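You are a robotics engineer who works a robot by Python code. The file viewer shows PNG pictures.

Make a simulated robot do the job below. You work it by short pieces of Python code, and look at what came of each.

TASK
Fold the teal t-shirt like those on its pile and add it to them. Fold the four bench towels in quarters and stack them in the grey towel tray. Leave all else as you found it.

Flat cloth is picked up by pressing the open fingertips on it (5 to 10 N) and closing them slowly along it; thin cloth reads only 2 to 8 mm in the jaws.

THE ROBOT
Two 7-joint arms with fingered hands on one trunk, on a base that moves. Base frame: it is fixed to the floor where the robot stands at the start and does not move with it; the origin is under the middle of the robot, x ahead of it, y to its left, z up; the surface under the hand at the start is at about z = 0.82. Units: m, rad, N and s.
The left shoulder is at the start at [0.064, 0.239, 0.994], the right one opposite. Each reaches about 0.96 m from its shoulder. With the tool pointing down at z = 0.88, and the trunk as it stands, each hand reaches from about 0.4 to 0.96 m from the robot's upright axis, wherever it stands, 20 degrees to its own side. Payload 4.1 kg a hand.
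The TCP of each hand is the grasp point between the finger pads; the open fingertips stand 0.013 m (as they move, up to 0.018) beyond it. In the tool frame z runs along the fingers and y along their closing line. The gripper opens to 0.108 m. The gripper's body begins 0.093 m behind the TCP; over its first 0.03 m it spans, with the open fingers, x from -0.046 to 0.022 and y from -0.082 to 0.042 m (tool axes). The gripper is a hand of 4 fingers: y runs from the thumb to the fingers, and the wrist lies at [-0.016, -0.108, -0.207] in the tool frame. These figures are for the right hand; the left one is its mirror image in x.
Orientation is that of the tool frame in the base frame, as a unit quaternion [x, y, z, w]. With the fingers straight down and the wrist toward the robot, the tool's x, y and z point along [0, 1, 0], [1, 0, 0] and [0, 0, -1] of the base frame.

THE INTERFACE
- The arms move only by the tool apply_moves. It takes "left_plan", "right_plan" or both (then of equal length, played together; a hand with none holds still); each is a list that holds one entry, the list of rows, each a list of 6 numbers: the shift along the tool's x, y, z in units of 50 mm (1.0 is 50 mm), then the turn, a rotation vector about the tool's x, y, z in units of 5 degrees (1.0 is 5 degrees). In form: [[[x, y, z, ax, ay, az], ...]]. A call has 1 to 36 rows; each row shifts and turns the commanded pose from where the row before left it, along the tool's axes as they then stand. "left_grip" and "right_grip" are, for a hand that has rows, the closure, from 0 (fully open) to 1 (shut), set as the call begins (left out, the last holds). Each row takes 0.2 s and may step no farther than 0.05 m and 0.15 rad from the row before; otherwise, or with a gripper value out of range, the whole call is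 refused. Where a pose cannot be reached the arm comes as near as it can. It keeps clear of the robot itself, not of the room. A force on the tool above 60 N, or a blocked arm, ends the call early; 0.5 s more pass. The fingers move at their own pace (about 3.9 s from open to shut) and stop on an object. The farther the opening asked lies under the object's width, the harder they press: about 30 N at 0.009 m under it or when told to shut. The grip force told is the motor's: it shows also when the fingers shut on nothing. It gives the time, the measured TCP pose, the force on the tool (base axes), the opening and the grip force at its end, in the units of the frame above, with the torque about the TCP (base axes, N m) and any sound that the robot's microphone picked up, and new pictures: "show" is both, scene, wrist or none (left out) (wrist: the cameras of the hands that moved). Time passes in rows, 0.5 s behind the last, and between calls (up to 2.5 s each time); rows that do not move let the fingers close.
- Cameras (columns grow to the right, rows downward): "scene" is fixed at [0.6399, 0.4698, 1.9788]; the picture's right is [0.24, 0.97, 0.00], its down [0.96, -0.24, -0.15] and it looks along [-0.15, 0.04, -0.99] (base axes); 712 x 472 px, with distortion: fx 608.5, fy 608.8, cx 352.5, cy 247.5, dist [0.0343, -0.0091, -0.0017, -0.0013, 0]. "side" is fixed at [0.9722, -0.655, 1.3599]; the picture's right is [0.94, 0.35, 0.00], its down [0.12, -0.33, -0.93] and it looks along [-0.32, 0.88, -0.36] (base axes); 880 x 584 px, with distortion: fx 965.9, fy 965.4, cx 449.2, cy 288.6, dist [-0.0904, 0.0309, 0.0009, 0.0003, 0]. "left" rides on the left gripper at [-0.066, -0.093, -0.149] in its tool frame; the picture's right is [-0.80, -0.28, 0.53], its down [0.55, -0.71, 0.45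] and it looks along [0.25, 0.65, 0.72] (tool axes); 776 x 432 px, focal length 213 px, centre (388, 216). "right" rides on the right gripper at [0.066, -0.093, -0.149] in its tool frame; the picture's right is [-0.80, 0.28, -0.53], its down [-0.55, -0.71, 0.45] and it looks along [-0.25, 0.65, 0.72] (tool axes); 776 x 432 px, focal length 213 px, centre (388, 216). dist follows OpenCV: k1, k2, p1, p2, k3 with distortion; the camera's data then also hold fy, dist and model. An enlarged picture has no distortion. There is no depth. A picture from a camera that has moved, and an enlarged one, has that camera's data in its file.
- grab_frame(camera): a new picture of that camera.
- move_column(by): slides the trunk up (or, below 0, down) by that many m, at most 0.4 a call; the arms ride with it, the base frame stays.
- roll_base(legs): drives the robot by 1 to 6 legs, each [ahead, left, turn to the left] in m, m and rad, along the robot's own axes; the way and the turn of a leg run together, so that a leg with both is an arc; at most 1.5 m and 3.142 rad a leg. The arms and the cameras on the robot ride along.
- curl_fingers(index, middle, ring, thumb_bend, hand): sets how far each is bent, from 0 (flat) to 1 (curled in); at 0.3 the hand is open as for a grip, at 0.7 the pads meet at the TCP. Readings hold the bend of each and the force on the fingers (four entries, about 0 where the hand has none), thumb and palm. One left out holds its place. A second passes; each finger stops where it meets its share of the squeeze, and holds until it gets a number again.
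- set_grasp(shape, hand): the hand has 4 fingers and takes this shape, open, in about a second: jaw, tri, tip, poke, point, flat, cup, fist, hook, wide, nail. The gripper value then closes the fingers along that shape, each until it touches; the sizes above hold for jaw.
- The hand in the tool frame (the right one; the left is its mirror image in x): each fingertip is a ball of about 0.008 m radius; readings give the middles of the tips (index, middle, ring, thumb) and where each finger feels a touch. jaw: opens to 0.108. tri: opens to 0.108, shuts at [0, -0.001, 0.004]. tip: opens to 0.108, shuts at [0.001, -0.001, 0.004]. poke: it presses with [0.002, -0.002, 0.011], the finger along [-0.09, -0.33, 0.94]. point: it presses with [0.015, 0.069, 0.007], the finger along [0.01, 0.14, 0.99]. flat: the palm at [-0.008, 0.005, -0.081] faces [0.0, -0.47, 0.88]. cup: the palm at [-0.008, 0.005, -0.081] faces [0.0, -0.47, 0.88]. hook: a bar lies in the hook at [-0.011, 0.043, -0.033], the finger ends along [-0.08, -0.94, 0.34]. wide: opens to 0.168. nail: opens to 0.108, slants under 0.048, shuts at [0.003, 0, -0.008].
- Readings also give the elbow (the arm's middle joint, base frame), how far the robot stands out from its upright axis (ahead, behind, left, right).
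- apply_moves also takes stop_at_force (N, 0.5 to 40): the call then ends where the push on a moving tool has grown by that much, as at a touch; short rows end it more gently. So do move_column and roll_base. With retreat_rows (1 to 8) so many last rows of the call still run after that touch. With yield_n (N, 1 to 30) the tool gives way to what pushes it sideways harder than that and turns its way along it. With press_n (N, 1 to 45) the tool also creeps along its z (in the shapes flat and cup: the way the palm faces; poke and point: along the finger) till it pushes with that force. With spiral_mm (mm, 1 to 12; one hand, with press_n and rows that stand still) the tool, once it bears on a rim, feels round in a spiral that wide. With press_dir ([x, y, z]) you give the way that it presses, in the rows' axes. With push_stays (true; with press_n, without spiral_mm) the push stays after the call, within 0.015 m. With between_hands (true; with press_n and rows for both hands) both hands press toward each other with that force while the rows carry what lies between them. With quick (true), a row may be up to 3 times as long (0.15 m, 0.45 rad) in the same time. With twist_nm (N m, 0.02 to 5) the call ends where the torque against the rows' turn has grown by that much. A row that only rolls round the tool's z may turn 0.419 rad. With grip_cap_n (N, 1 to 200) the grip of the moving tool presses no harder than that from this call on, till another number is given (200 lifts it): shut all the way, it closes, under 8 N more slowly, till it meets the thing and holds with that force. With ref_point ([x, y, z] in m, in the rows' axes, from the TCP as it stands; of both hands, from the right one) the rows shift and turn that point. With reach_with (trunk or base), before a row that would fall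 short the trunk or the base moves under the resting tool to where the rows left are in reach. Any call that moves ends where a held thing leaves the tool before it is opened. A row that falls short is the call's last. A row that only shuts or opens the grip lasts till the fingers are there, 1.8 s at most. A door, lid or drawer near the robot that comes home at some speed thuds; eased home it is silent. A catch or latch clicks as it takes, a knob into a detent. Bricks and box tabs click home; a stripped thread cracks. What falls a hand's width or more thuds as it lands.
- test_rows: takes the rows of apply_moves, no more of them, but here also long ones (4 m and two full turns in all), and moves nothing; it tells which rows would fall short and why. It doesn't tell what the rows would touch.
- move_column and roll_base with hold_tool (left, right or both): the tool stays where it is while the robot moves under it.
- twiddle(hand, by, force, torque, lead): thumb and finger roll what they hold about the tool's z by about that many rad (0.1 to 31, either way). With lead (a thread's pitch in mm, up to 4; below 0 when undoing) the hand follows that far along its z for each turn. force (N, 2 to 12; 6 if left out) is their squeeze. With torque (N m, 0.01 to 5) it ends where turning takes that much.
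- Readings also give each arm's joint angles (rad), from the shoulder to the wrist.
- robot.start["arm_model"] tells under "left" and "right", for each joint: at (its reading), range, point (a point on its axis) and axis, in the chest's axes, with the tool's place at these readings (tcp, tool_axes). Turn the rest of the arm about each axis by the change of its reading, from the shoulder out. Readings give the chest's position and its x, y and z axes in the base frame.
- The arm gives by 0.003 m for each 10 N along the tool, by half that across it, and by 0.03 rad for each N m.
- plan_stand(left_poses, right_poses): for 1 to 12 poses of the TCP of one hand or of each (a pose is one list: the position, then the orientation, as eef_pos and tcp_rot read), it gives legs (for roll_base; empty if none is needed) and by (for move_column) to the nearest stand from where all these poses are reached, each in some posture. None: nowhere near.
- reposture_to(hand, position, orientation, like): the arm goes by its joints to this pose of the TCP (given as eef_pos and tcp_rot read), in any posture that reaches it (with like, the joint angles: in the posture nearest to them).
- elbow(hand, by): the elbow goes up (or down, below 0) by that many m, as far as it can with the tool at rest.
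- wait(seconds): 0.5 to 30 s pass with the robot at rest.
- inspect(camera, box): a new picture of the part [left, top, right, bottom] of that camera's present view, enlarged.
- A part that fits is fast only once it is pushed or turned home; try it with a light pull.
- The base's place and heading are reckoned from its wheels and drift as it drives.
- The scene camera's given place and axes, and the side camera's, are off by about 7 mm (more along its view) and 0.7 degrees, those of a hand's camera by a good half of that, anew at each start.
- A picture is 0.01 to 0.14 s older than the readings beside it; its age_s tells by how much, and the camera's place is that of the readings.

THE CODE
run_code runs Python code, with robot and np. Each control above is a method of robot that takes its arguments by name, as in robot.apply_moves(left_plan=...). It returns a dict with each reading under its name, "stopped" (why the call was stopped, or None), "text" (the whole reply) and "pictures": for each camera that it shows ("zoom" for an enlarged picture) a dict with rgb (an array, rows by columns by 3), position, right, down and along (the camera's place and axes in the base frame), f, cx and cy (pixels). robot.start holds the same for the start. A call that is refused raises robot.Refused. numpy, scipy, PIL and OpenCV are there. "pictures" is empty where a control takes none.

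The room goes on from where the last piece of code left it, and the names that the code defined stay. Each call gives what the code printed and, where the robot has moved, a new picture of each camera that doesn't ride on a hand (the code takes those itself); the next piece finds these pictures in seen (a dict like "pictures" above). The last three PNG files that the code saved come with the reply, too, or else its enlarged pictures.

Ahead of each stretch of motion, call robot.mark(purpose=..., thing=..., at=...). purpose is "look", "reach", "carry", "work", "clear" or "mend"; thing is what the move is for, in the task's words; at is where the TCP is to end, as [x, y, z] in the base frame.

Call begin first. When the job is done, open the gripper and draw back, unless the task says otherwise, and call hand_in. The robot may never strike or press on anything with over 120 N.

Request:
begin()

```text
The code runs in /workdir/runs/start0.
clock: 0.0
left_eef_pos: [0.4081, 0.537, 0.9441]
left_tcp_rot: [0.707, 0.707, -0.001, 0.001]
left_contact_force: [0.0, 0.0, 0.0]
left_wrist_torque: [0.0, 0.0, 0.0]
left_finger_gap: 0.1076
left_grip_force: 0.0
left_shape: jaw
left_bend: [0.3, 0.3, 0.3, 0.3]
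left_finger forces: [0.0, 0.0, 0.0, 0.0, 0.0, 0.1]
left_fingertips: [[-0.0091, 0.0609, 0.0039], [0.0092, 0.0618, 0.0037], [0.0281, 0.0623, -0.0001], [0.006, -0.0613, 0.0018]]
left_joint angles: [-0.288, 1.358, 0.92, 2.281, 1.517, -1.613, 0.48]
left_elbow: [0.035, 0.618, 0.939]
right_eef_pos: [0.5763, 0.0078, 0.9385]
right_tcp_rot: [0.707, 0.707, -0.001, -0.001]
right_contact_force: [0.0, 0.0, 0.0]
right_wrist_torque: [0.0, 0.0, 0.0]
right_finger_gap: 0.1079
right_grip_force: 0.2
right_shape: jaw
right_bend: [0.3, 0.3, 0.3, 0.3]
right_finger forces: [0.1, 0.0, 0.0, 0.1, 0.0, 0.0]
right_fingertips: [[0.0098, 0.0612, 0.0033], [-0.0097, 0.0623, 0.0046], [-0.0285, 0.0619, -0.0001], [-0.0071, -0.0615, 0.0024]]
right_joint angles: [1.614, 0.682, -0.967, 1.777, -2.004, 1.751, -1.822]
right_elbow: [0.455, -0.336, 1.083]
trunk travel left (down, up): [-0.5, 0.44]
robot x, y, heading: [-0.0013, 0.0015, -0.0]
stands out: [0.66, 0.29, 0.69, 0.4]
chest position: [0.003, 0.0019, 0.9933]
chest axes: [[1.0, 0.0, -0.0031], [0.0, 1.0, -0.0019], [0.0031, 0.0019, 1.0]]
at 0 s; pictures: scene, side
```

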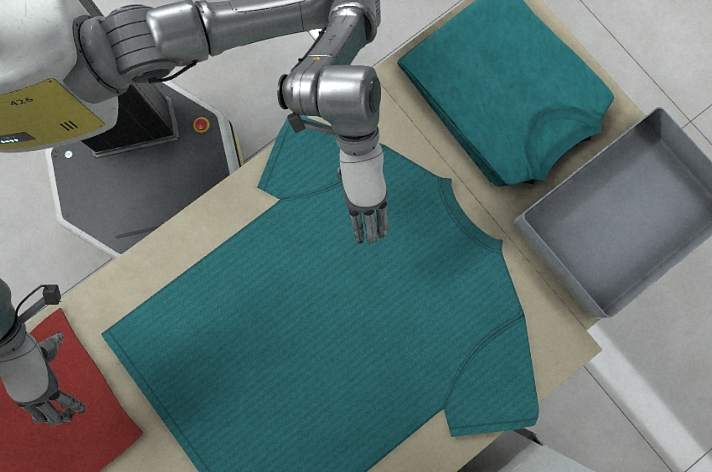

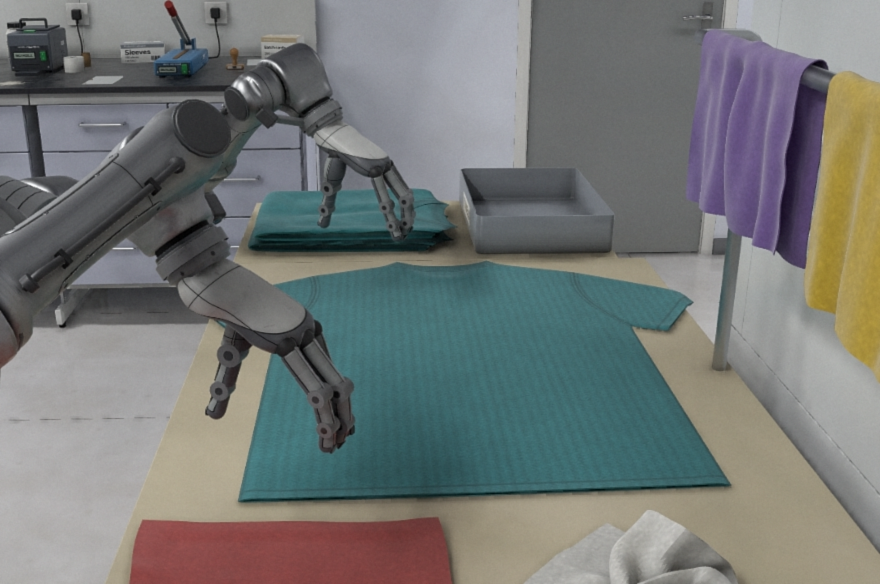

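```python
import numpy as np, cv2, json
from PIL import Image
print(robot.start.keys())
for k,v in robot.start.items():
    if k not in ('pictures','text'): print(k, v)
P={}
for c in ['scene','side','left','right']:
    r=robot.grab_frame(camera=c)
    p=r['pictures'][c]; P[c]=p
    print(c,{k:(v if k!='rgb' else v.shape) for k,v in p.items()})
Image.fromarray(P['left']['rgb']).resize((1552,864),Image.LANCZOS).save('l.png')
Image.fromarray(P['right']['rgb']).resize((1552,864),Image.LANCZOS).save('r.png')
Image.fromarray(P['scene']['rgb']).resize((1424,944),Image.LANCZOS).save('s.png')
```

```text
dict_keys(['stopped', 'text', 'clock', 'left_eef_pos', 'left_tcp_rot', 'left_contact_force', 'left_wrist_torque', 'left_finger_gap', 'left_grip_force', 'left_shape', 'left_bend', 'left_finger forces', 'left_fingertips', 'left_joint angles', 'left_elbow', 'right_eef_pos', 'right_tcp_rot', 'right_contact_force', 'right_wrist_torque', 'right_finger_gap', 'right_grip_force', 'right_shape', 'right_bend', 'right_finger forces', 'right_fingertips', 'right_joint angles', 'right_elbow', 'trunk travel left (down, up)', 'robot x, y, heading', 'stands out', 'chest position', 'chest axes', 'pictures', 'arm_model'])
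stopped None
clock 0.0
left_eef_pos [0.4081, 0.537, 0.9441]
left_tcp_rot [0.707, 0.707, -0.001, 0.001]
left_contact_force [0.0, 0.0, 0.0]
left_wrist_torque [0.0, 0.0, 0.0]
left_finger_gap 0.1076
left_grip_force 0.0
left_shape jaw
left_bend [0.3, 0.3, 0.3, 0.3]
left_finger forces [0.0, 0.0, 0.0, 0.0, 0.0, 0.1]
left_fingertips [[-0.0091, 0.0609, 0.0039], [0.0092, 0.0618, 0.0037], [0.0281, 0.0623, -0.0001], [0.006, -0.0613, 0.0018]]
left_joint angles [-0.288, 1.358, 0.92, 2.281, 1.517, -1.613, 0.48]
left_elbow [0.035, 0.618, 0.939]
right_eef_pos [0.5763, 0.0078, 0.9385]
right_tcp_rot [0.707, 0.707, -0.001, -0.001]
right_contact_force [0.0, 0.0, 0.0]
right_wrist_torque [0.0, 0.0, 0.0]
right_finger_gap 0.1079
right_grip_force 0.2
right_shape jaw
right_bend [0.3, 0.3, 0.3, 0.3]
right_finger forces [0.1, 0.0, 0.0, 0.1, 0.0, 0.0]
right_fingertips [[0.0098, 0.0612, 0.0033], [-0.0097, 0.0623, 0.0046], [-0.0285, 0.0619, -0.0001], [-0.0071, -0.0615, 0.0024]]
right_joint angles [1.614, 0.682, -0.967, 1.777, -2.004, 1.751, -1.822]
right_elbow [0.455, -0.336, 1.083]
trunk travel left (down, up) [-0.5, 0.44]
robot x, y, heading [-0.0013, 0.0015, -0.0]
stands out [0.66, 0.29, 0.69, 0.4]
chest position [0.003, 0.0019, 0.9933]
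chest axes [[1.0, 0.0, -0.0031], [0.0, 1.0, -0.0019], [0.0031, 0.0019, 1.0]]
arm_model {'left': {'at': [-0.28763, 1.35787, 0.92031, 2.28115, 1.51739, -1.61286, 0.48066], 'range': [[-1.15192, 2.96706], [-0.40143, 2.56563], [-2.56563, 2.56563], [0.03491, 2.51327], [-2.86234, 2.86234], [-2.00713, 2.00713], [-3.00197, 3.00197]], 'point': [[0.067, 0.1638, 0.0008], [0.0608, 0.2371, 0.0018], [0.0449, 0.3487, -0.0201], [0.0322, 0.6163, -0.0526], [0.1165, 0.5954, 0.0153], [0.2927, 0.5494, 0.1618], [0.3261, 0.5495, 0.1181]], 'axis': [[0.0009, -0.9548, -0.2973], [0.9597, 0.0844, -0.268], [0.1386, -0.9718, 0.1905], [0.6158, -0.0661, -0.7851], [-0.6784, 0.4622, -0.5711], [-0.3671, -0.8866, -0.2814], [-0.6072, -0.0007, 0.7946]], 'slides': [False, False, False, False, False, False, False], 'tcp': [0.4023, 0.5334, -0.0444], 'tool_axes': [[-0.0003, 1.0, 0.0007], [1.0, 0.0003, 0.0068], [0.0068, 0.0007, -1.0]]}, 'right': {'at': [1.61373, 0.68312, -0.96761, 1.77587, -2.00364, 1.74969, -1.82265], 'range': [[-1.15192, 2.96706], [-0.40143, 2.56563], [-2.56563, 2.56563], [0.03491, 2.51327], [-2.86234, 2.86234], [-2.00713, 2.00713], [-3.00197, 3.00197]], 'point': [[0.067, -0.1676, 0.0002], [0.0886, -0.2345, 0.0218], [0.195, -0.2742, 0.0391], [0.4522, -0.3384, 0.0899], [0.4918, -0.2427, 0.1277], [0.4613, -0.0126, 0.1553], [0.4946, -0.0125, 0.1116]], 'axis': [[-0.0009, -0.9559, 0.2937], [0.0458, -0.2934, -0.9549], [0.9262, -0.3456, 0.1507], [-0.25, -0.264, 0.9315], [0.0876, 0.952, 0.2933], [-0.7705, 0.2514, -0.5858], [0.6057, 0.0025, -0.7957]], 'slides': [False, False, False, False, False, False, False], 'tcp': [0.5705, 0.0042, -0.051], 'tool_axes': [[0.0003, 1.0, 0.0033], [1.0, -0.0003, 0.0049], [0.0049, 0.0033, -1.0]]}}
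scene {'position': array([0.6399, 0.4698, 1.9788]), 'right': array([0.2448, 0.9696, 0.    ]), 'down': array([ 0.9581, -0.2419, -0.1535]), 'along': array([-0.1489,  0.0376, -0.9881]), 'f': 608.5, 'cx': 352.5, 'cy': 247.5, 'fy': 608.8, 'dist': array([ 0.0343, -0.0091, -0.0017, -0.0013,  0.    ]), 'model': 'radial', 'age_s': 0.065, 'rgb': (472, 712, 3)}
side {'position': array([ 0.9722, -0.655 ,  1.3599]), 'right': array([0.9379, 0.347 , 0.    ]), 'down': array([ 0.1235, -0.3339, -0.9345]), 'along': array([-0.3242,  0.8764, -0.356 ]), 'f': 965.9, 'cx': 449.2, 'cy': 288.6, 'fy': 965.4, 'dist': array([-0.0904,  0.0309,  0.0009,  0.0003,  0.    ]), 'model': 'radial', 'age_s': 0.055, 'rgb': (584, 880, 3)}
left {'position': array([0.3147, 0.4712, 1.0933]), 'right': array([-0.2831, -0.7988, -0.5308]), 'down': array([-0.7052,  0.5484, -0.4494]), 'along': array([ 0.6501,  0.2471, -0.7186]), 'f': 213.0, 'cx': 388.0, 'cy': 216.0, 'age_s': 0.014, 'rgb': (432, 776, 3)}
right {'position': array([0.4838, 0.0728, 1.0871]), 'right': array([ 0.283 , -0.7982,  0.5317]), 'down': array([-0.7068, -0.5484, -0.447 ]), 'along': array([ 0.6484, -0.2493, -0.7193]), 'f': 213.0, 'cx': 388.0, 'cy': 216.0, 'age_s': 0.025, 'rgb': (432, 776, 3)}
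at 0 s; pictures: l.png, r.png, s.png
```

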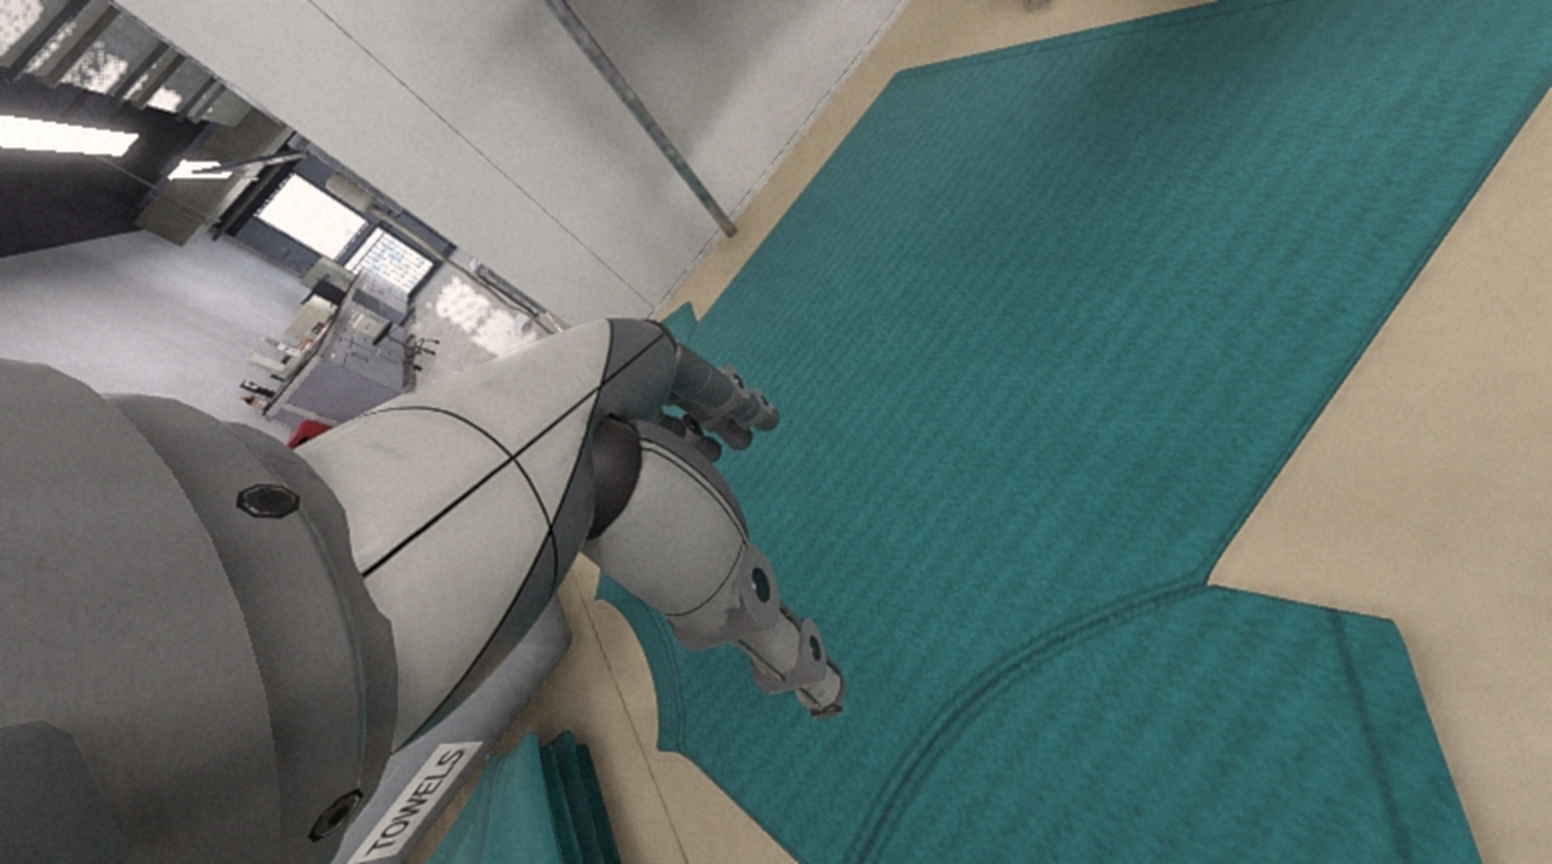

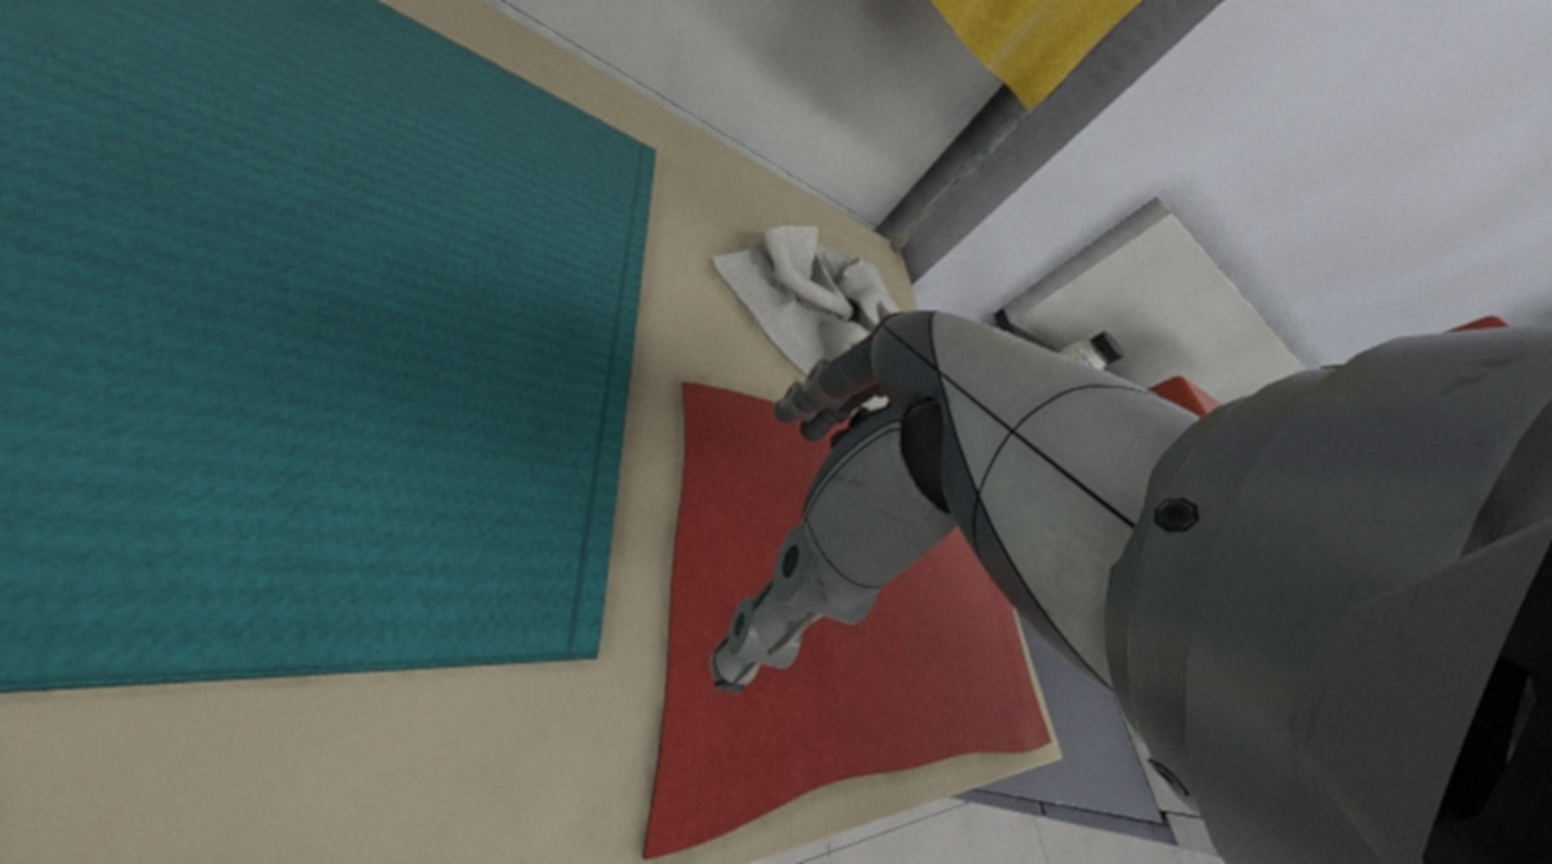

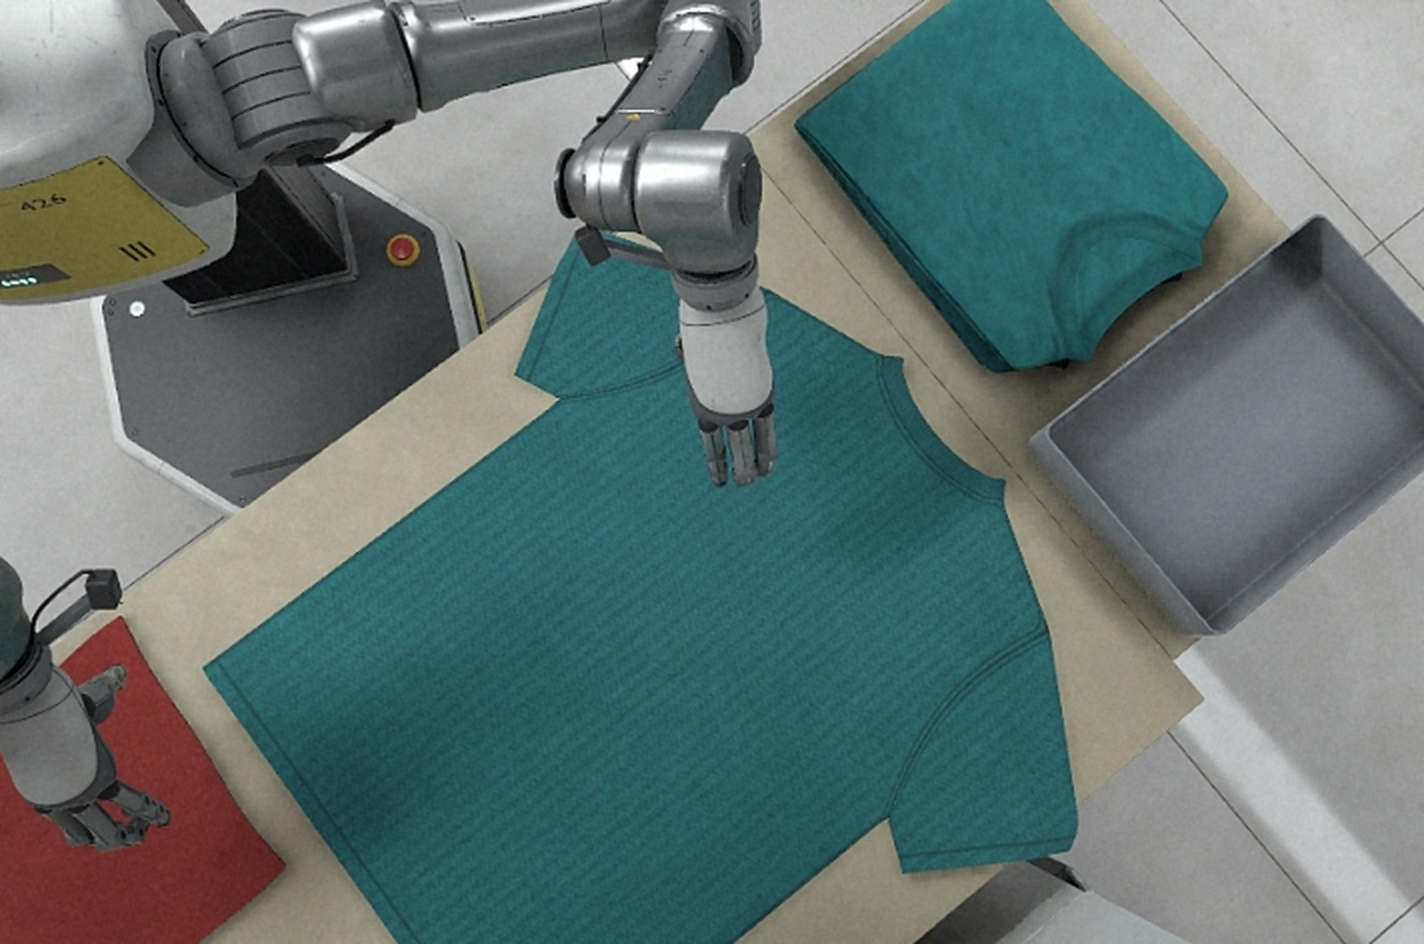

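```python
from scipy.spatial.transform import Rotation as Rot
from PIL import ImageDraw
def K_of(p):
    return np.array([[p['f'],0,p['cx']],[0,p.get('fy',p['f']),p['cy']],[0,0,1.]])
def Rc(p): return np.array([p['right'],p['down'],p['along']],float)
def ray(p,u,v):
    d=p.get('dist',None)
    if d is not None:
        xy=cv2.undistortPoints(np.array([[[u,v]]],float),K_of(p),np.array(d,float))[0,0]
    else: xy=np.array([(u-p['cx'])/p['f'],(v-p['cy'])/p.get('fy',p['f'])])
    r=Rc(p).T@np.array([xy[0],xy[1],1.]); return r/np.linalg.norm(r)
def hit(p,u,v,z=0.82):
    r=ray(p,u,v); o=np.array(p['position'],float); return o+r*(z-o[2])/r[2]
def proj(p,X):
    X=np.atleast_2d(np.array(X,float)); c=(X-np.array(p['position']))@Rc(p).T
    zz=np.where(c[:,2]>1e-3,c[:,2],np.nan)
    x=c[:,0]/zz;y=c[:,1]/zz
    d=p.get('dist',None)
    if d is not None:
        r2=x*x+y*y; k=1+d[0]*r2+d[1]*r2*r2+d[4]*r2**3
        bad=r2>1.0
        x,y=x*k+2*d[2]*x*y+d[3]*(r2+2*x*x), y*k+d[2]*(r2+2*y*y)+2*d[3]*x*y
        x=np.where(bad,np.nan,x)
    return np.stack([p['f']*x+p['cx'],p.get('fy',p['f'])*y+p['cy']],1)
def tri(obs):
    A=np.zeros((3,3));b=np.zeros(3)
    for p,u,v in obs:
        r=ray(p,u,v);M=np.eye(3)-np.outer(r,r);A+=M;b+=M@np.array(p['position'])
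    X=np.linalg.solve(A,b)
    res=[np.linalg.norm((np.eye(3)-np.outer(ray(p,u,v),ray(p,u,v)))@(X-np.array(p['position']))) for p,u,v in obs]
    return X,np.round(res,4)
np.set_printoptions(precision=4,suppress=True)
S,D,L,R=P['scene'],P['side'],P['left'],P['right']
print('hem near',tri([(S,102,333.5),(D,238,501),(R,299,329)]))
print('hem far',tri([(D,731,485),(R,328,75),(L,447,35.5)]))
print('collar near',tri([(S,451,179),(D,397,262),(L,329,375)]))
print('collar far',tri([(S,502,240),(D,488,262),(L,298,299)]))
print('sleeve far low',tri([(S,452,436),(D,668,331)]))
print('sleeve far top',tri([(S,537,424),(D,693,303)]))
print('red corner',tri([(S,61,308),(D,141,520),(R,322,429)]))
print('red corner2',tri([(S,143,432),(D,438,518),(R,341,191)]))
for nm,uv in dict(e1=(62,300),e2=(270,142),e3=(375,66),c=(602,350),e4=(460,470),e5=(460,3)).items(): print(nm,hit(S,*uv))
robot.inspect(camera='side',box=[620,0,880,400])
robot.inspect(camera='scene',box=[380,0,640,200])
robot.inspect(camera='side',box=[220,150,640,290])
```

```text
hem near (array([0.5104, 0.0247, 0.8359]), array([0.0006, 0.0081, 0.0076]))
hem far (array([0.9524, 0.2287, 0.8279]), array([0.0019, 0.0027, 0.003 ]))
collar near (array([0.3752, 0.7289, 0.8304]), array([0.0085, 0.0071, 0.0029]))
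collar far (array([0.5139, 0.7922, 0.8271]), array([0.009 , 0.0081, 0.0025]))
sleeve far low (array([0.8393, 0.6023, 0.8312]), array([0.008, 0.008]))
sleeve far top (array([0.8574, 0.7609, 0.8169]), array([0.0099, 0.0099]))
red corner (array([ 0.4463, -0.0386,  0.8351]), array([0.0008, 0.0108, 0.0116]))
red corner2 (array([0.6985, 0.0663, 0.8353]), array([0.004 , 0.0043, 0.0037]))
e1 [ 0.4288 -0.0417  0.82  ]
e2 [0.2211 0.4075 0.82  ]
e3 [0.1183 0.6483 0.82  ]
c [0.7678 0.9189 0.82  ]
e4 [0.91   0.6033 0.82  ]
e5 [0.0302 0.8502 0.82  ]
at 0 s; pictures: 006_zoom.png, 007_zoom.png, 008_zoom.png
```

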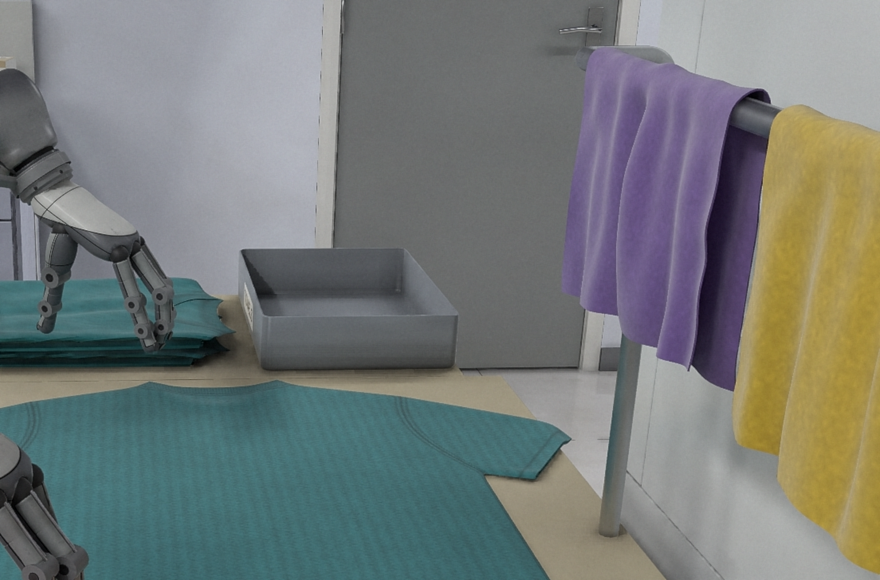

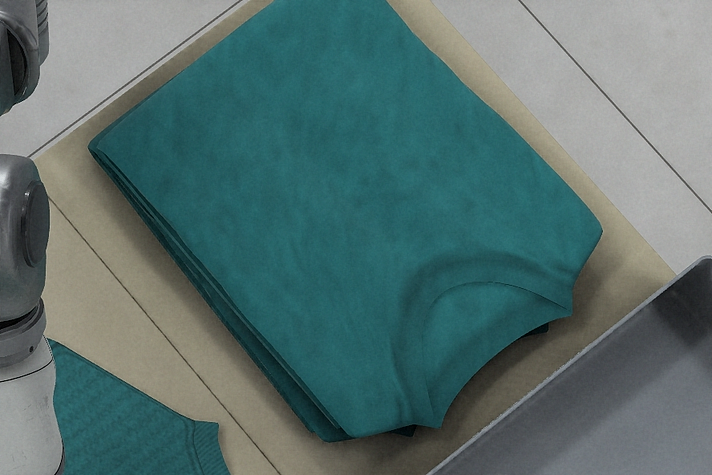

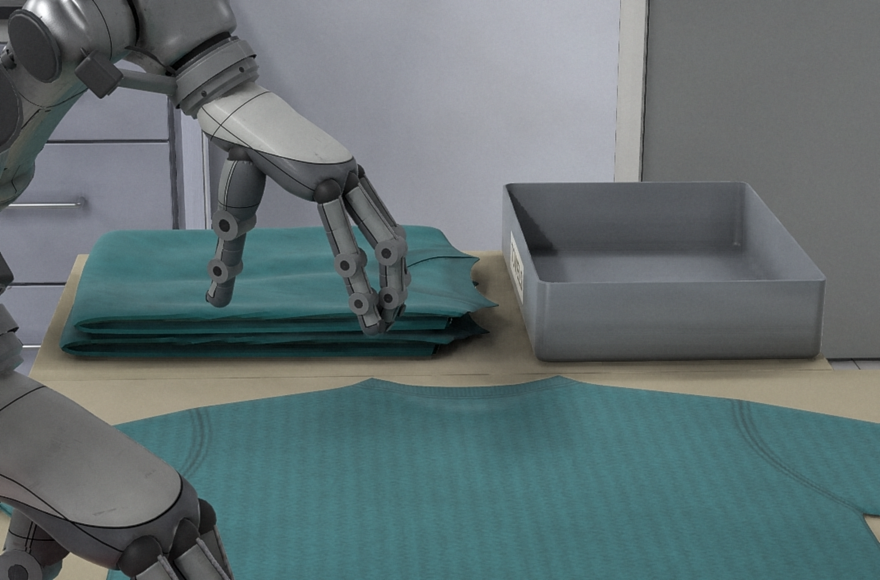

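```python
TH=np.radians(24.2)
def frame(th):
    global TH,U,V
    TH=th;U=np.array([np.cos(th),np.sin(th),0]);V=np.array([-np.sin(th),np.cos(th),0])
frame(TH)
def W(u,v,z): return u*U+v*V+np.array([0,0,z])
def T(X): X=np.array(X);return np.array([X@U,X@V,X[2]])
def ortho(p,z=0.82,ur=(0.25,1.25),vr=(-0.7,1.05),res=0.00125,grid=0.1,name=None):
    us=np.arange(ur[1],ur[0],-res);vs=np.arange(vr[1],vr[0],-res)
    uu,vv=np.meshgrid(us,vs,indexing='ij')
    X=uu.reshape(-1,1)*U+vv.reshape(-1,1)*V+np.array([0,0,z])
    q=np.nan_to_num(proj(p,X),nan=-1e4).reshape(len(us),len(vs),2).astype(np.float32)
    im=cv2.remap(np.ascontiguousarray(p['rgb']),q[...,0],q[...,1],cv2.INTER_CUBIC)
    I=Image.fromarray(im);d=ImageDraw.Draw(I,'RGBA')
    if grid:
        for u in np.arange(np.ceil(ur[0]/grid)*grid,ur[1],grid):
            y=(ur[1]-u)/res;d.line([(0,y),(I.width,y)],fill=(255,255,0,70));d.text((2,y),'u%.2f'%u,fill=(255,255,0,255))
        for v in np.arange(np.ceil(vr[0]/grid)*grid,vr[1],grid):
            x=(vr[1]-v)/res;d.line([(x,0),(x,I.height)],fill=(255,255,0,70));d.text((x+2,2),'v%.2f'%v,fill=(255,255,0,255))
    if name: I.save(name)
    return I
ortho(S,name='o1.png');ortho(D,name='o2.png');ortho(R,name='o3.png',vr=(-0.9,0.5))
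```

```text
at 0 s; pictures: o1.png, o2.png, o3.png
```

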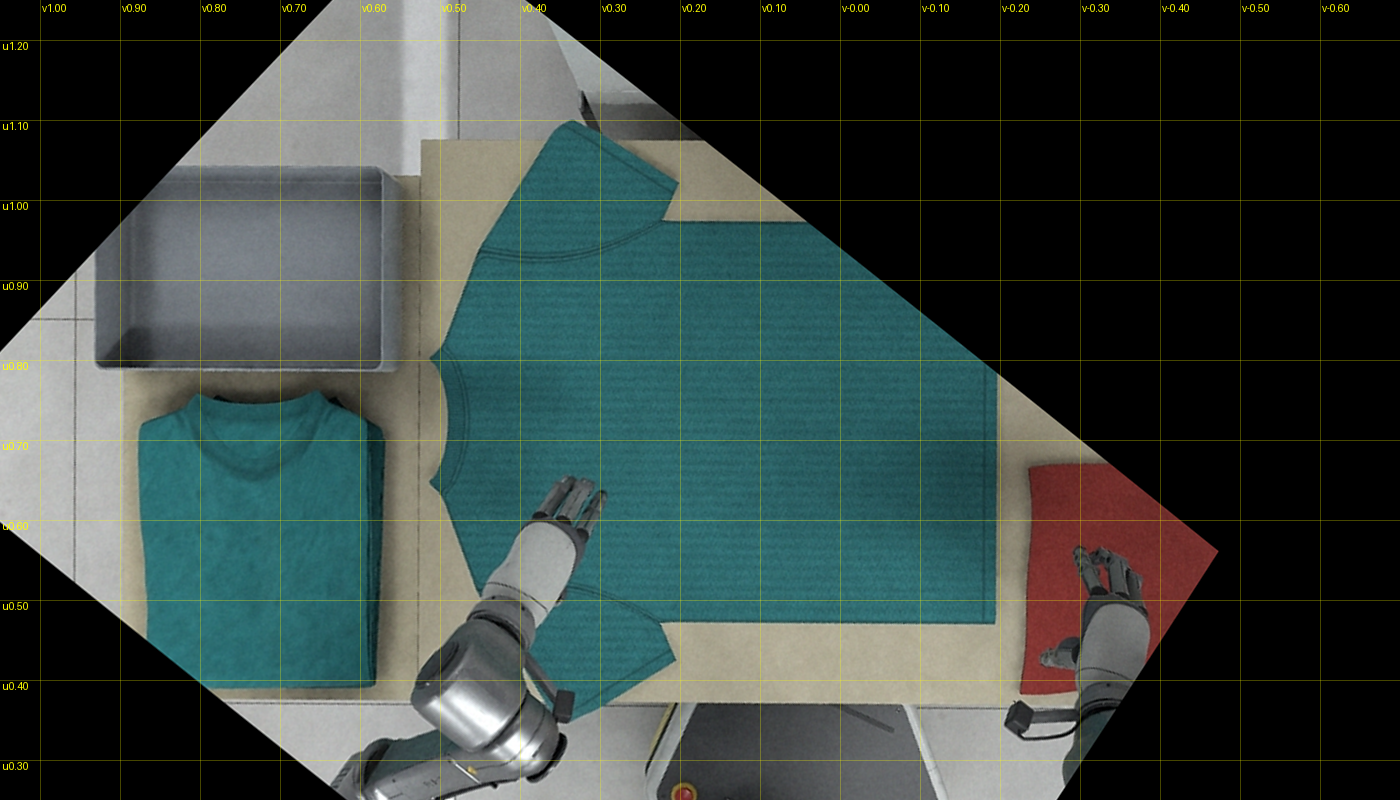

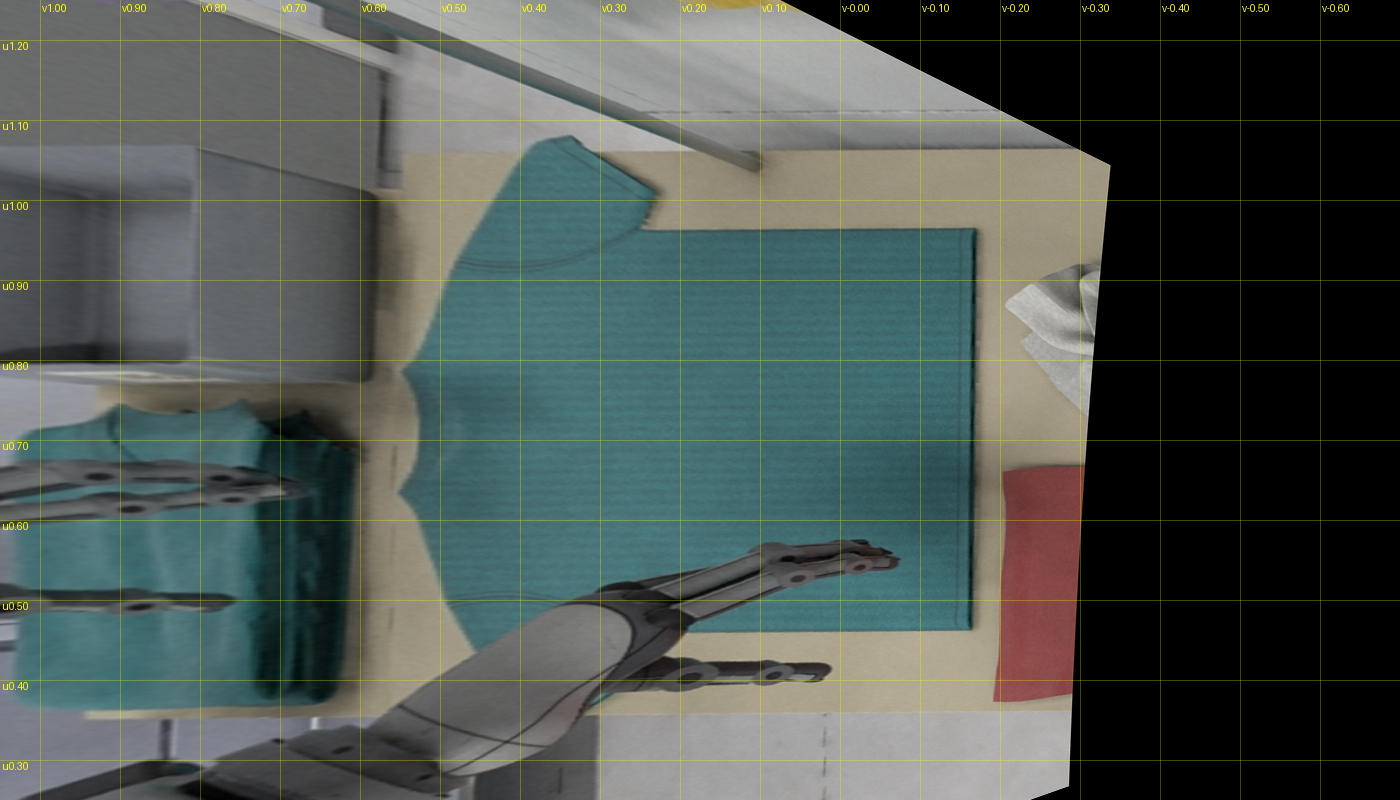

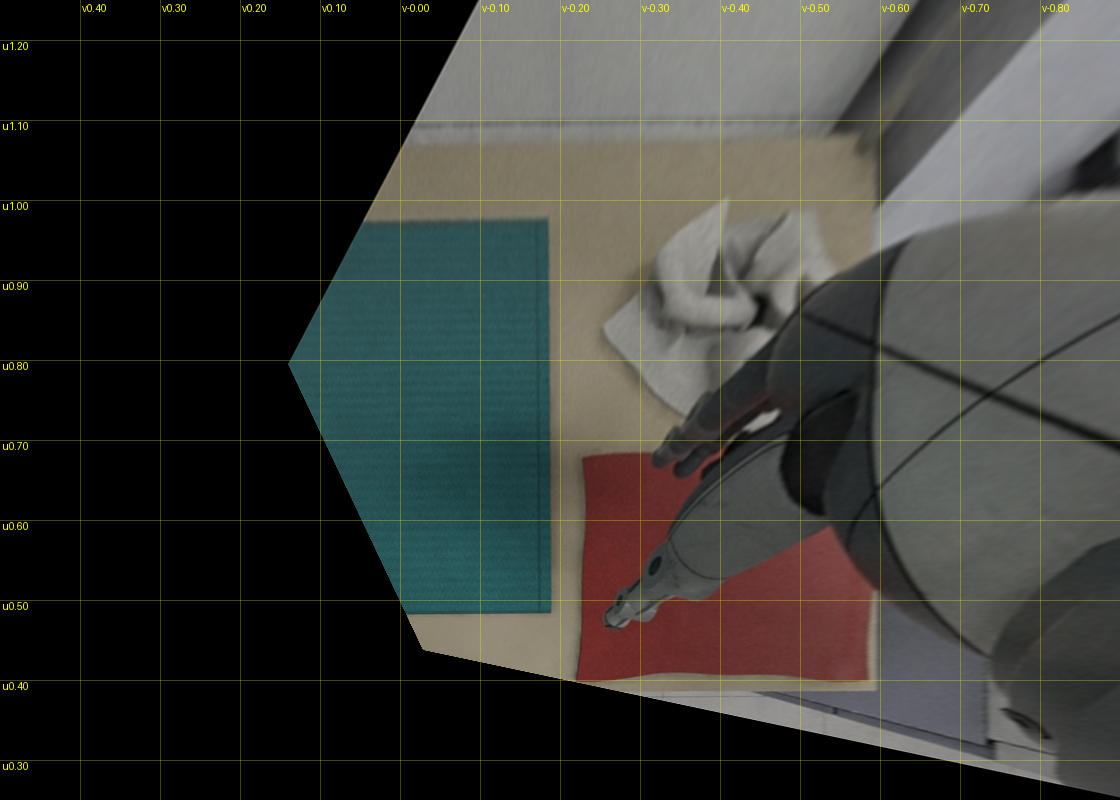

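```python
def ori(yaw=0,tilt=0,roll=0):
    # yaw: direction of tool y (thumb->fingers) from table u axis, deg ccw. tilt>0: fingers point toward +y_tool side (wrist lower, thumb under)
    R0=np.array([[0,1,0],[1,0,0],[0,0,-1.]]).T
    return Rot.from_euler('z',TH+np.radians(yaw))*Rot.from_euler('y',-np.radians(tilt))*Rot.from_euler('x',np.radians(roll))*Rot.from_matrix(R0)
def pose(u,v,z,yaw=0,tilt=0,roll=0): return list(map(float,W(u,v,z)))+list(map(float,ori(yaw,tilt,roll).as_quat()))
print(ori(0,30).as_matrix())
for lp,rp in [([pose(1.05,0.31,0.83)],[pose(0.955,-0.17,0.83)]),([pose(1.05,0.31,0.83),pose(0.67,0.31,0.85,0,30)],[pose(0.955,-0.17,0.83),pose(0.77,-0.17,0.85,0,30)]),([pose(0.40,0.33,0.83),pose(0.77,0.33,0.85,0,-30)],[pose(0.49,-0.17,0.83),pose(0.68,-0.17,0.85,0,-30)]),([pose(1.15,0.31,0.83)],[pose(1.15,-0.17,0.83)])]:
    r=robot.plan_stand(left_poses=lp,right_poses=rp); print(r['text'])
for z in (0.2,0.3,0.4):
    print(z,[np.round(hit(S,*uv,z)[:2],3) for uv in [(58,218),(118,255),(46,150),(170,80),(228,122),(242,165)]])
robot.inspect(camera='scene',box=[0,0,330,330])
robot.inspect(camera='side',box=[235,180,475,270])
robot.inspect(camera='right',box=[420,80,776,432])
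```

```text
[[-0.4099  0.7899  0.4561]
 [ 0.9121  0.355   0.205 ]
 [ 0.      0.5    -0.866 ]]
legs: [[0.3, 0.075, 0.0]]
by: 0.1
legs: [[0.3, 0.075, 0.0]]
by: 0.1
legs: [[0.15, 0.0, 0.0]]
by: 0.0
legs: [[0.3, 0.3, 0.0], [0.0, 0.0, 0.262]]
by: 0.1
0.2 [array([ 0.074, -0.284]), array([ 0.225, -0.135]), array([-0.139, -0.282]), array([-0.269,  0.122]), array([-0.095,  0.265]), array([0.047, 0.276])]
0.3 [array([ 0.106, -0.242]), array([ 0.249, -0.101]), array([-0.096, -0.239]), array([-0.217,  0.142]), array([-0.054,  0.276]), array([0.08 , 0.287])]
0.4 [array([ 0.138, -0.199]), array([ 0.272, -0.067]), array([-0.052, -0.197]), array([-0.166,  0.161]), array([-0.013,  0.288]), array([0.113, 0.298])]
at 0 s; pictures: scene, side, 013_zoom.png, 014_zoom.png, 015_zoom.png
```

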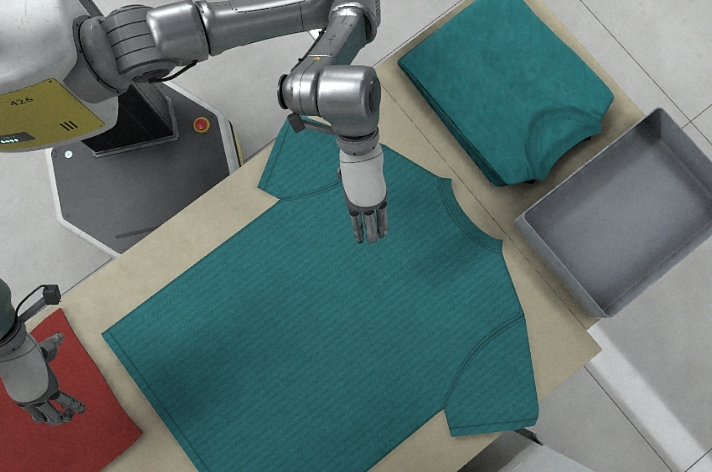

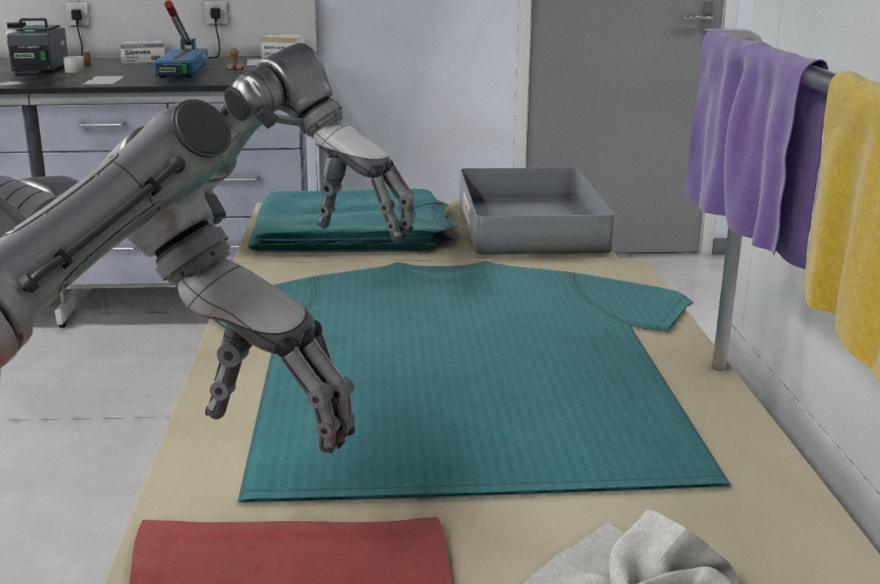

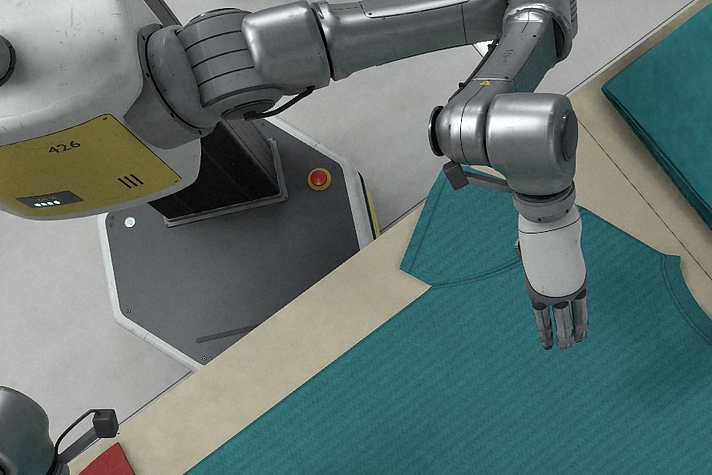

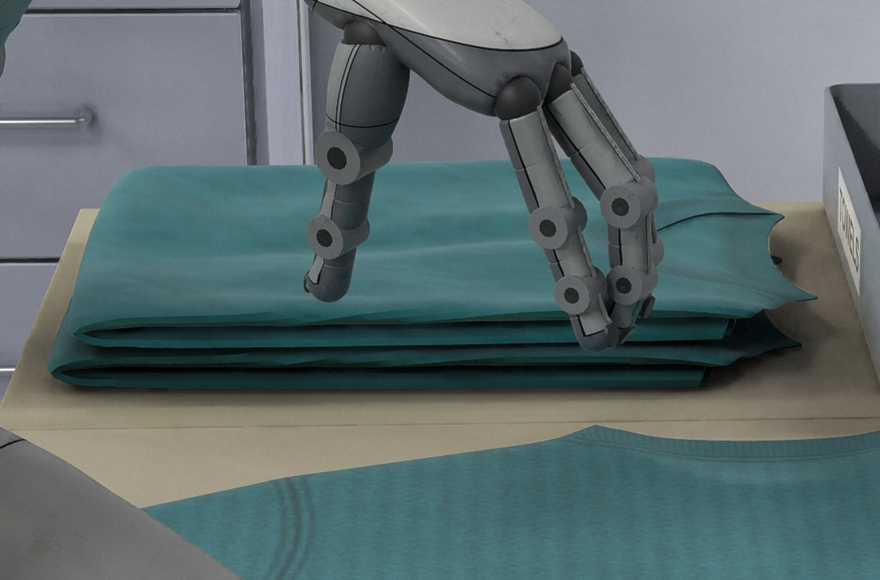

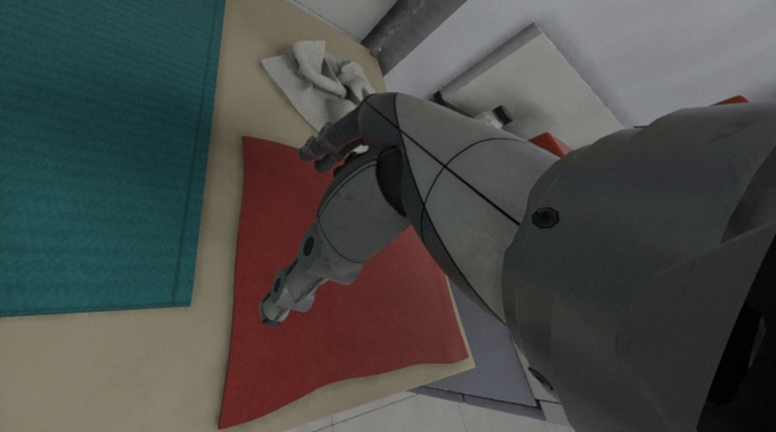

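```python
for u in (1.2,1.3,1.45,1.7):
    try:
        r=robot.plan_stand(left_poses=[pose(u,0.31,0.83)],right_poses=[pose(u,-0.17,0.83)]); print(u,r['text'].replace('\n',' '))
    except Exception as e: print(u,e)
AM=robot.start['arm_model']
def fk(hand,q):
    m=AM[hand];Rm=np.eye(3);t=np.zeros(3);pts=[]
    for i in range(7):
        a=np.array(m['axis'][i]);a=a/np.linalg.norm(a);p=np.array(m['point'][i])
        pts.append(Rm@p+t)
        Ri=Rot.from_rotvec(a*(q[i]-m['at'][i])).as_matrix()
        t=Rm@(p-Ri@p)+t;Rm=Rm@Ri
    return Rm@np.array(m['tcp'])+t, Rm@np.array(m['tool_axes']).T, np.array(pts)
from scipy.optimize import least_squares
def ik(hand,pos,Rt,base,q0=None,w=0.003):
    # base=(u,v,heading rel. table deg,chest z)
    Rb=Rot.from_euler('z',TH+np.radians(base[2])).as_matrix();ob=W(base[0],base[1],base[3])
    p=Rb.T@(np.array(pos)-ob);Rr=Rb.T@Rt.as_matrix()
    rg=np.array(AM[hand]['range']);q0=np.array(AM[hand]['at'] if q0 is None else q0)
    q0=np.clip(q0,rg[:,0]+0.051,rg[:,1]-0.051)
    def f(q):
        a,b,_=fk(hand,q);return np.r_[a-p,0.2*Rot.from_matrix(b@Rr.T).as_rotvec(),w*(q-q0)]
    s=least_squares(f,q0,bounds=(rg[:,0]+0.05,rg[:,1]-0.05))
    pts=fk(hand,s.x)[2]@Rb.T+ob
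    return s.x,np.linalg.norm(s.fun[:6]),T(pts[3])
for bu in (0.0,0.08,0.14,0.2):
  for h,a in [('left',(1.045,0.31,0.83,0,0)),('left',(1.045,0.31,0.83,0,12)),('right',(0.955,-0.17,0.83,0,0)),('left',(0.40,0.33,0.83,0,0)),('left',(0.77,0.33,0.85,0,-35)),('right',(0.49,-0.17,0.83,0,0)),('right',(0.68,-0.17,0.85,0,-35))]:
    q,e,el=ik(h,W(*a[:3]),ori(*a[3:]),(bu,0.08,0,1.1))
    print(bu,h,a,'err %.3f'%e,np.round(q,2),np.round(el,2))
print([np.round(hit(S,*uv,0.25)[:2],3) for uv in [(95,155),(178,138),(170,98)]],[np.round(hit(S,*uv,0.95)[:2],3) for uv in [(10,152),(105,128)]])
```

```text
1.2 legs: [[0.375, 0.15, 0.0], [0.0, 0.0, 0.524]] by: 0.1
1.3 legs: None by: None
1.45 legs: None by: None
1.7 legs: [[1.05, 1.2, 0.0]] by: 0.1
0.0 left (1.045, 0.31, 0.83, 0, 0) err 0.095 [ 1.44  0.35 -1.82  0.37  1.53 -0.43  0.65] [0.47 0.32 1.06]
0.0 left (1.045, 0.31, 0.83, 0, 12) err 0.072 [ 1.43  0.33 -2.1   0.36  1.52 -0.24  0.92] [0.47 0.32 1.05]
0.0 right (0.955, -0.17, 0.83, 0, 0) err 0.043 [ 1.4   0.48 -1.37  0.26 -1.63  0.67 -2.95] [ 0.47 -0.21  1.07]
0.0 left (0.4, 0.33, 0.83, 0, 0) err 0.050 [ 0.2  -0.35 -0.03  2.46 -0.55 -1.96 -0.31] [0.16 0.18 0.75]
0.0 left (0.77, 0.33, 0.85, 0, -35) err 0.188 [-1.1   2.52  0.83  1.89  1.51 -0.46  1.15] [0.28 0.56 1.29]
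0.0 right (0.49, -0.17, 0.83, 0, 0) err 0.000 [ 1.07  1.37 -1.14  2.3  -2.27  1.23 -1.82] [ 0.28 -0.49  1.12]
0.0 right (0.68, -0.17, 0.85, 0, -35) err 0.000 [ 1.21  0.81 -0.95  1.01 -1.81  1.62 -2.75] [ 0.42 -0.34  1.06]
0.08 left (1.045, 0.31, 0.83, 0, 0) err 0.033 [ 1.43  0.36 -1.54  0.37  1.49 -0.66  0.44] [0.55 0.32 1.07]
0.08 left (1.045, 0.31, 0.83, 0, 12) err 0.007 [ 1.37  0.35 -1.35  0.36  1.21 -0.55  0.5 ] [0.55 0.32 1.05]
0.08 right (0.955, -0.17, 0.83, 0, 0) err 0.000 [ 1.26  0.62 -0.91  0.6  -2.03  0.94 -2.92] [ 0.53 -0.28  1.05]
0.08 left (0.4, 0.33, 0.83, 0, 0) err 0.140 [ 0.14  0.67 -0.07  2.46  0.98 -1.96  0.74] [0.23 0.55 0.81]
0.08 left (0.77, 0.33, 0.85, 0, -35) err 0.137 [-1.1   2.52  0.85  1.96  1.6  -0.55  1.1 ] [0.36 0.56 1.29]
0.08 right (0.49, -0.17, 0.83, 0, 0) err 0.014 [ 0.39  1.14 -0.31  2.46 -2.27  1.61 -2.13] [ 0.28 -0.49  0.96]
0.08 right (0.68, -0.17, 0.85, 0, -35) err 0.000 [ 1.13  0.98 -0.96  1.4  -1.74  1.61 -2.53] [ 0.46 -0.4   1.06]
0.14 left (1.045, 0.31, 0.83, 0, 0) err 0.000 [ 1.21  0.33 -0.5   0.61  0.57 -1.06  0.34] [0.6  0.34 1.01]
0.14 left (1.045, 0.31, 0.83, 0, 12) err 0.000 [ 1.01  0.33 -0.38  0.93  0.32 -1.    0.44] [0.57 0.37 0.94]
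0.14 right (0.955, -0.17, 0.83, 0, 0) err 0.000 [ 1.19  0.81 -1.    1.03 -2.06  1.   -2.65] [ 0.56 -0.35  1.06]
0.14 left (0.4, 0.33, 0.83, 0, 0) err 0.143 [-0.87  2.52  0.2   2.46  2.81  0.16 -0.33] [0.39 0.57 1.32]
0.14 left (0.77, 0.33, 0.85, 0, -35) err 0.102 [-1.1   2.52  0.86  2.01  1.65 -0.63  1.09] [0.42 0.56 1.29]
0.14 right (0.49, -0.17, 0.83, 0, 0) err 0.049 [ 0.23  1.16 -0.15  2.46 -2.11  1.57 -2.23] [ 0.3  -0.51  0.95]
0.14 right (0.68, -0.17, 0.85, 0, -35) err 0.000 [ 1.08  1.09 -0.98  1.64 -1.7   1.59 -2.4 ] [ 0.49 -0.43  1.07]
0.2 left (1.045, 0.31, 0.83, 0, 0) err 0.000 [ 0.98  0.4  -0.42  1.13  0.45 -1.31  0.47] [0.62 0.4  0.94]
0.2 left (1.045, 0.31, 0.83, 0, 12) err 0.000 [ 0.84  0.38 -0.37  1.3   0.27 -1.18  0.51] [0.59 0.4  0.89]
0.2 right (0.955, -0.17, 0.83, 0, 0) err 0.000 [ 1.16  0.95 -1.05  1.33 -2.09  1.05 -2.45] [ 0.59 -0.39  1.07]
0.2 left (0.4, 0.33, 0.83, 0, 0) err 0.168 [-1.1   1.79  0.24  2.46  2.81  0.02 -1.  ] [0.24 0.69 1.19]
0.2 left (0.77, 0.33, 0.85, 0, -35) err 0.069 [-1.1   2.52  0.87  2.08  1.68 -0.7   1.1 ] [0.48 0.56 1.29]
0.2 right (0.49, -0.17, 0.83, 0, 0) err 0.081 [-0.11  1.31  0.04  2.46 -1.93  1.27 -2.36] [ 0.27 -0.53  1.  ]
0.2 right (0.68, -0.17, 0.85, 0, -35) err 0.000 [ 1.05  1.19 -1.    1.86 -1.67  1.56 -2.27] [ 0.52 -0.46  1.08]
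[array([-0.069, -0.126]), array([-0.062,  0.118]), array([-0.188,  0.12 ])] [array([ 0.178, -0.025]), array([0.174, 0.141])]
at 0 s; pictures: scene, side
```

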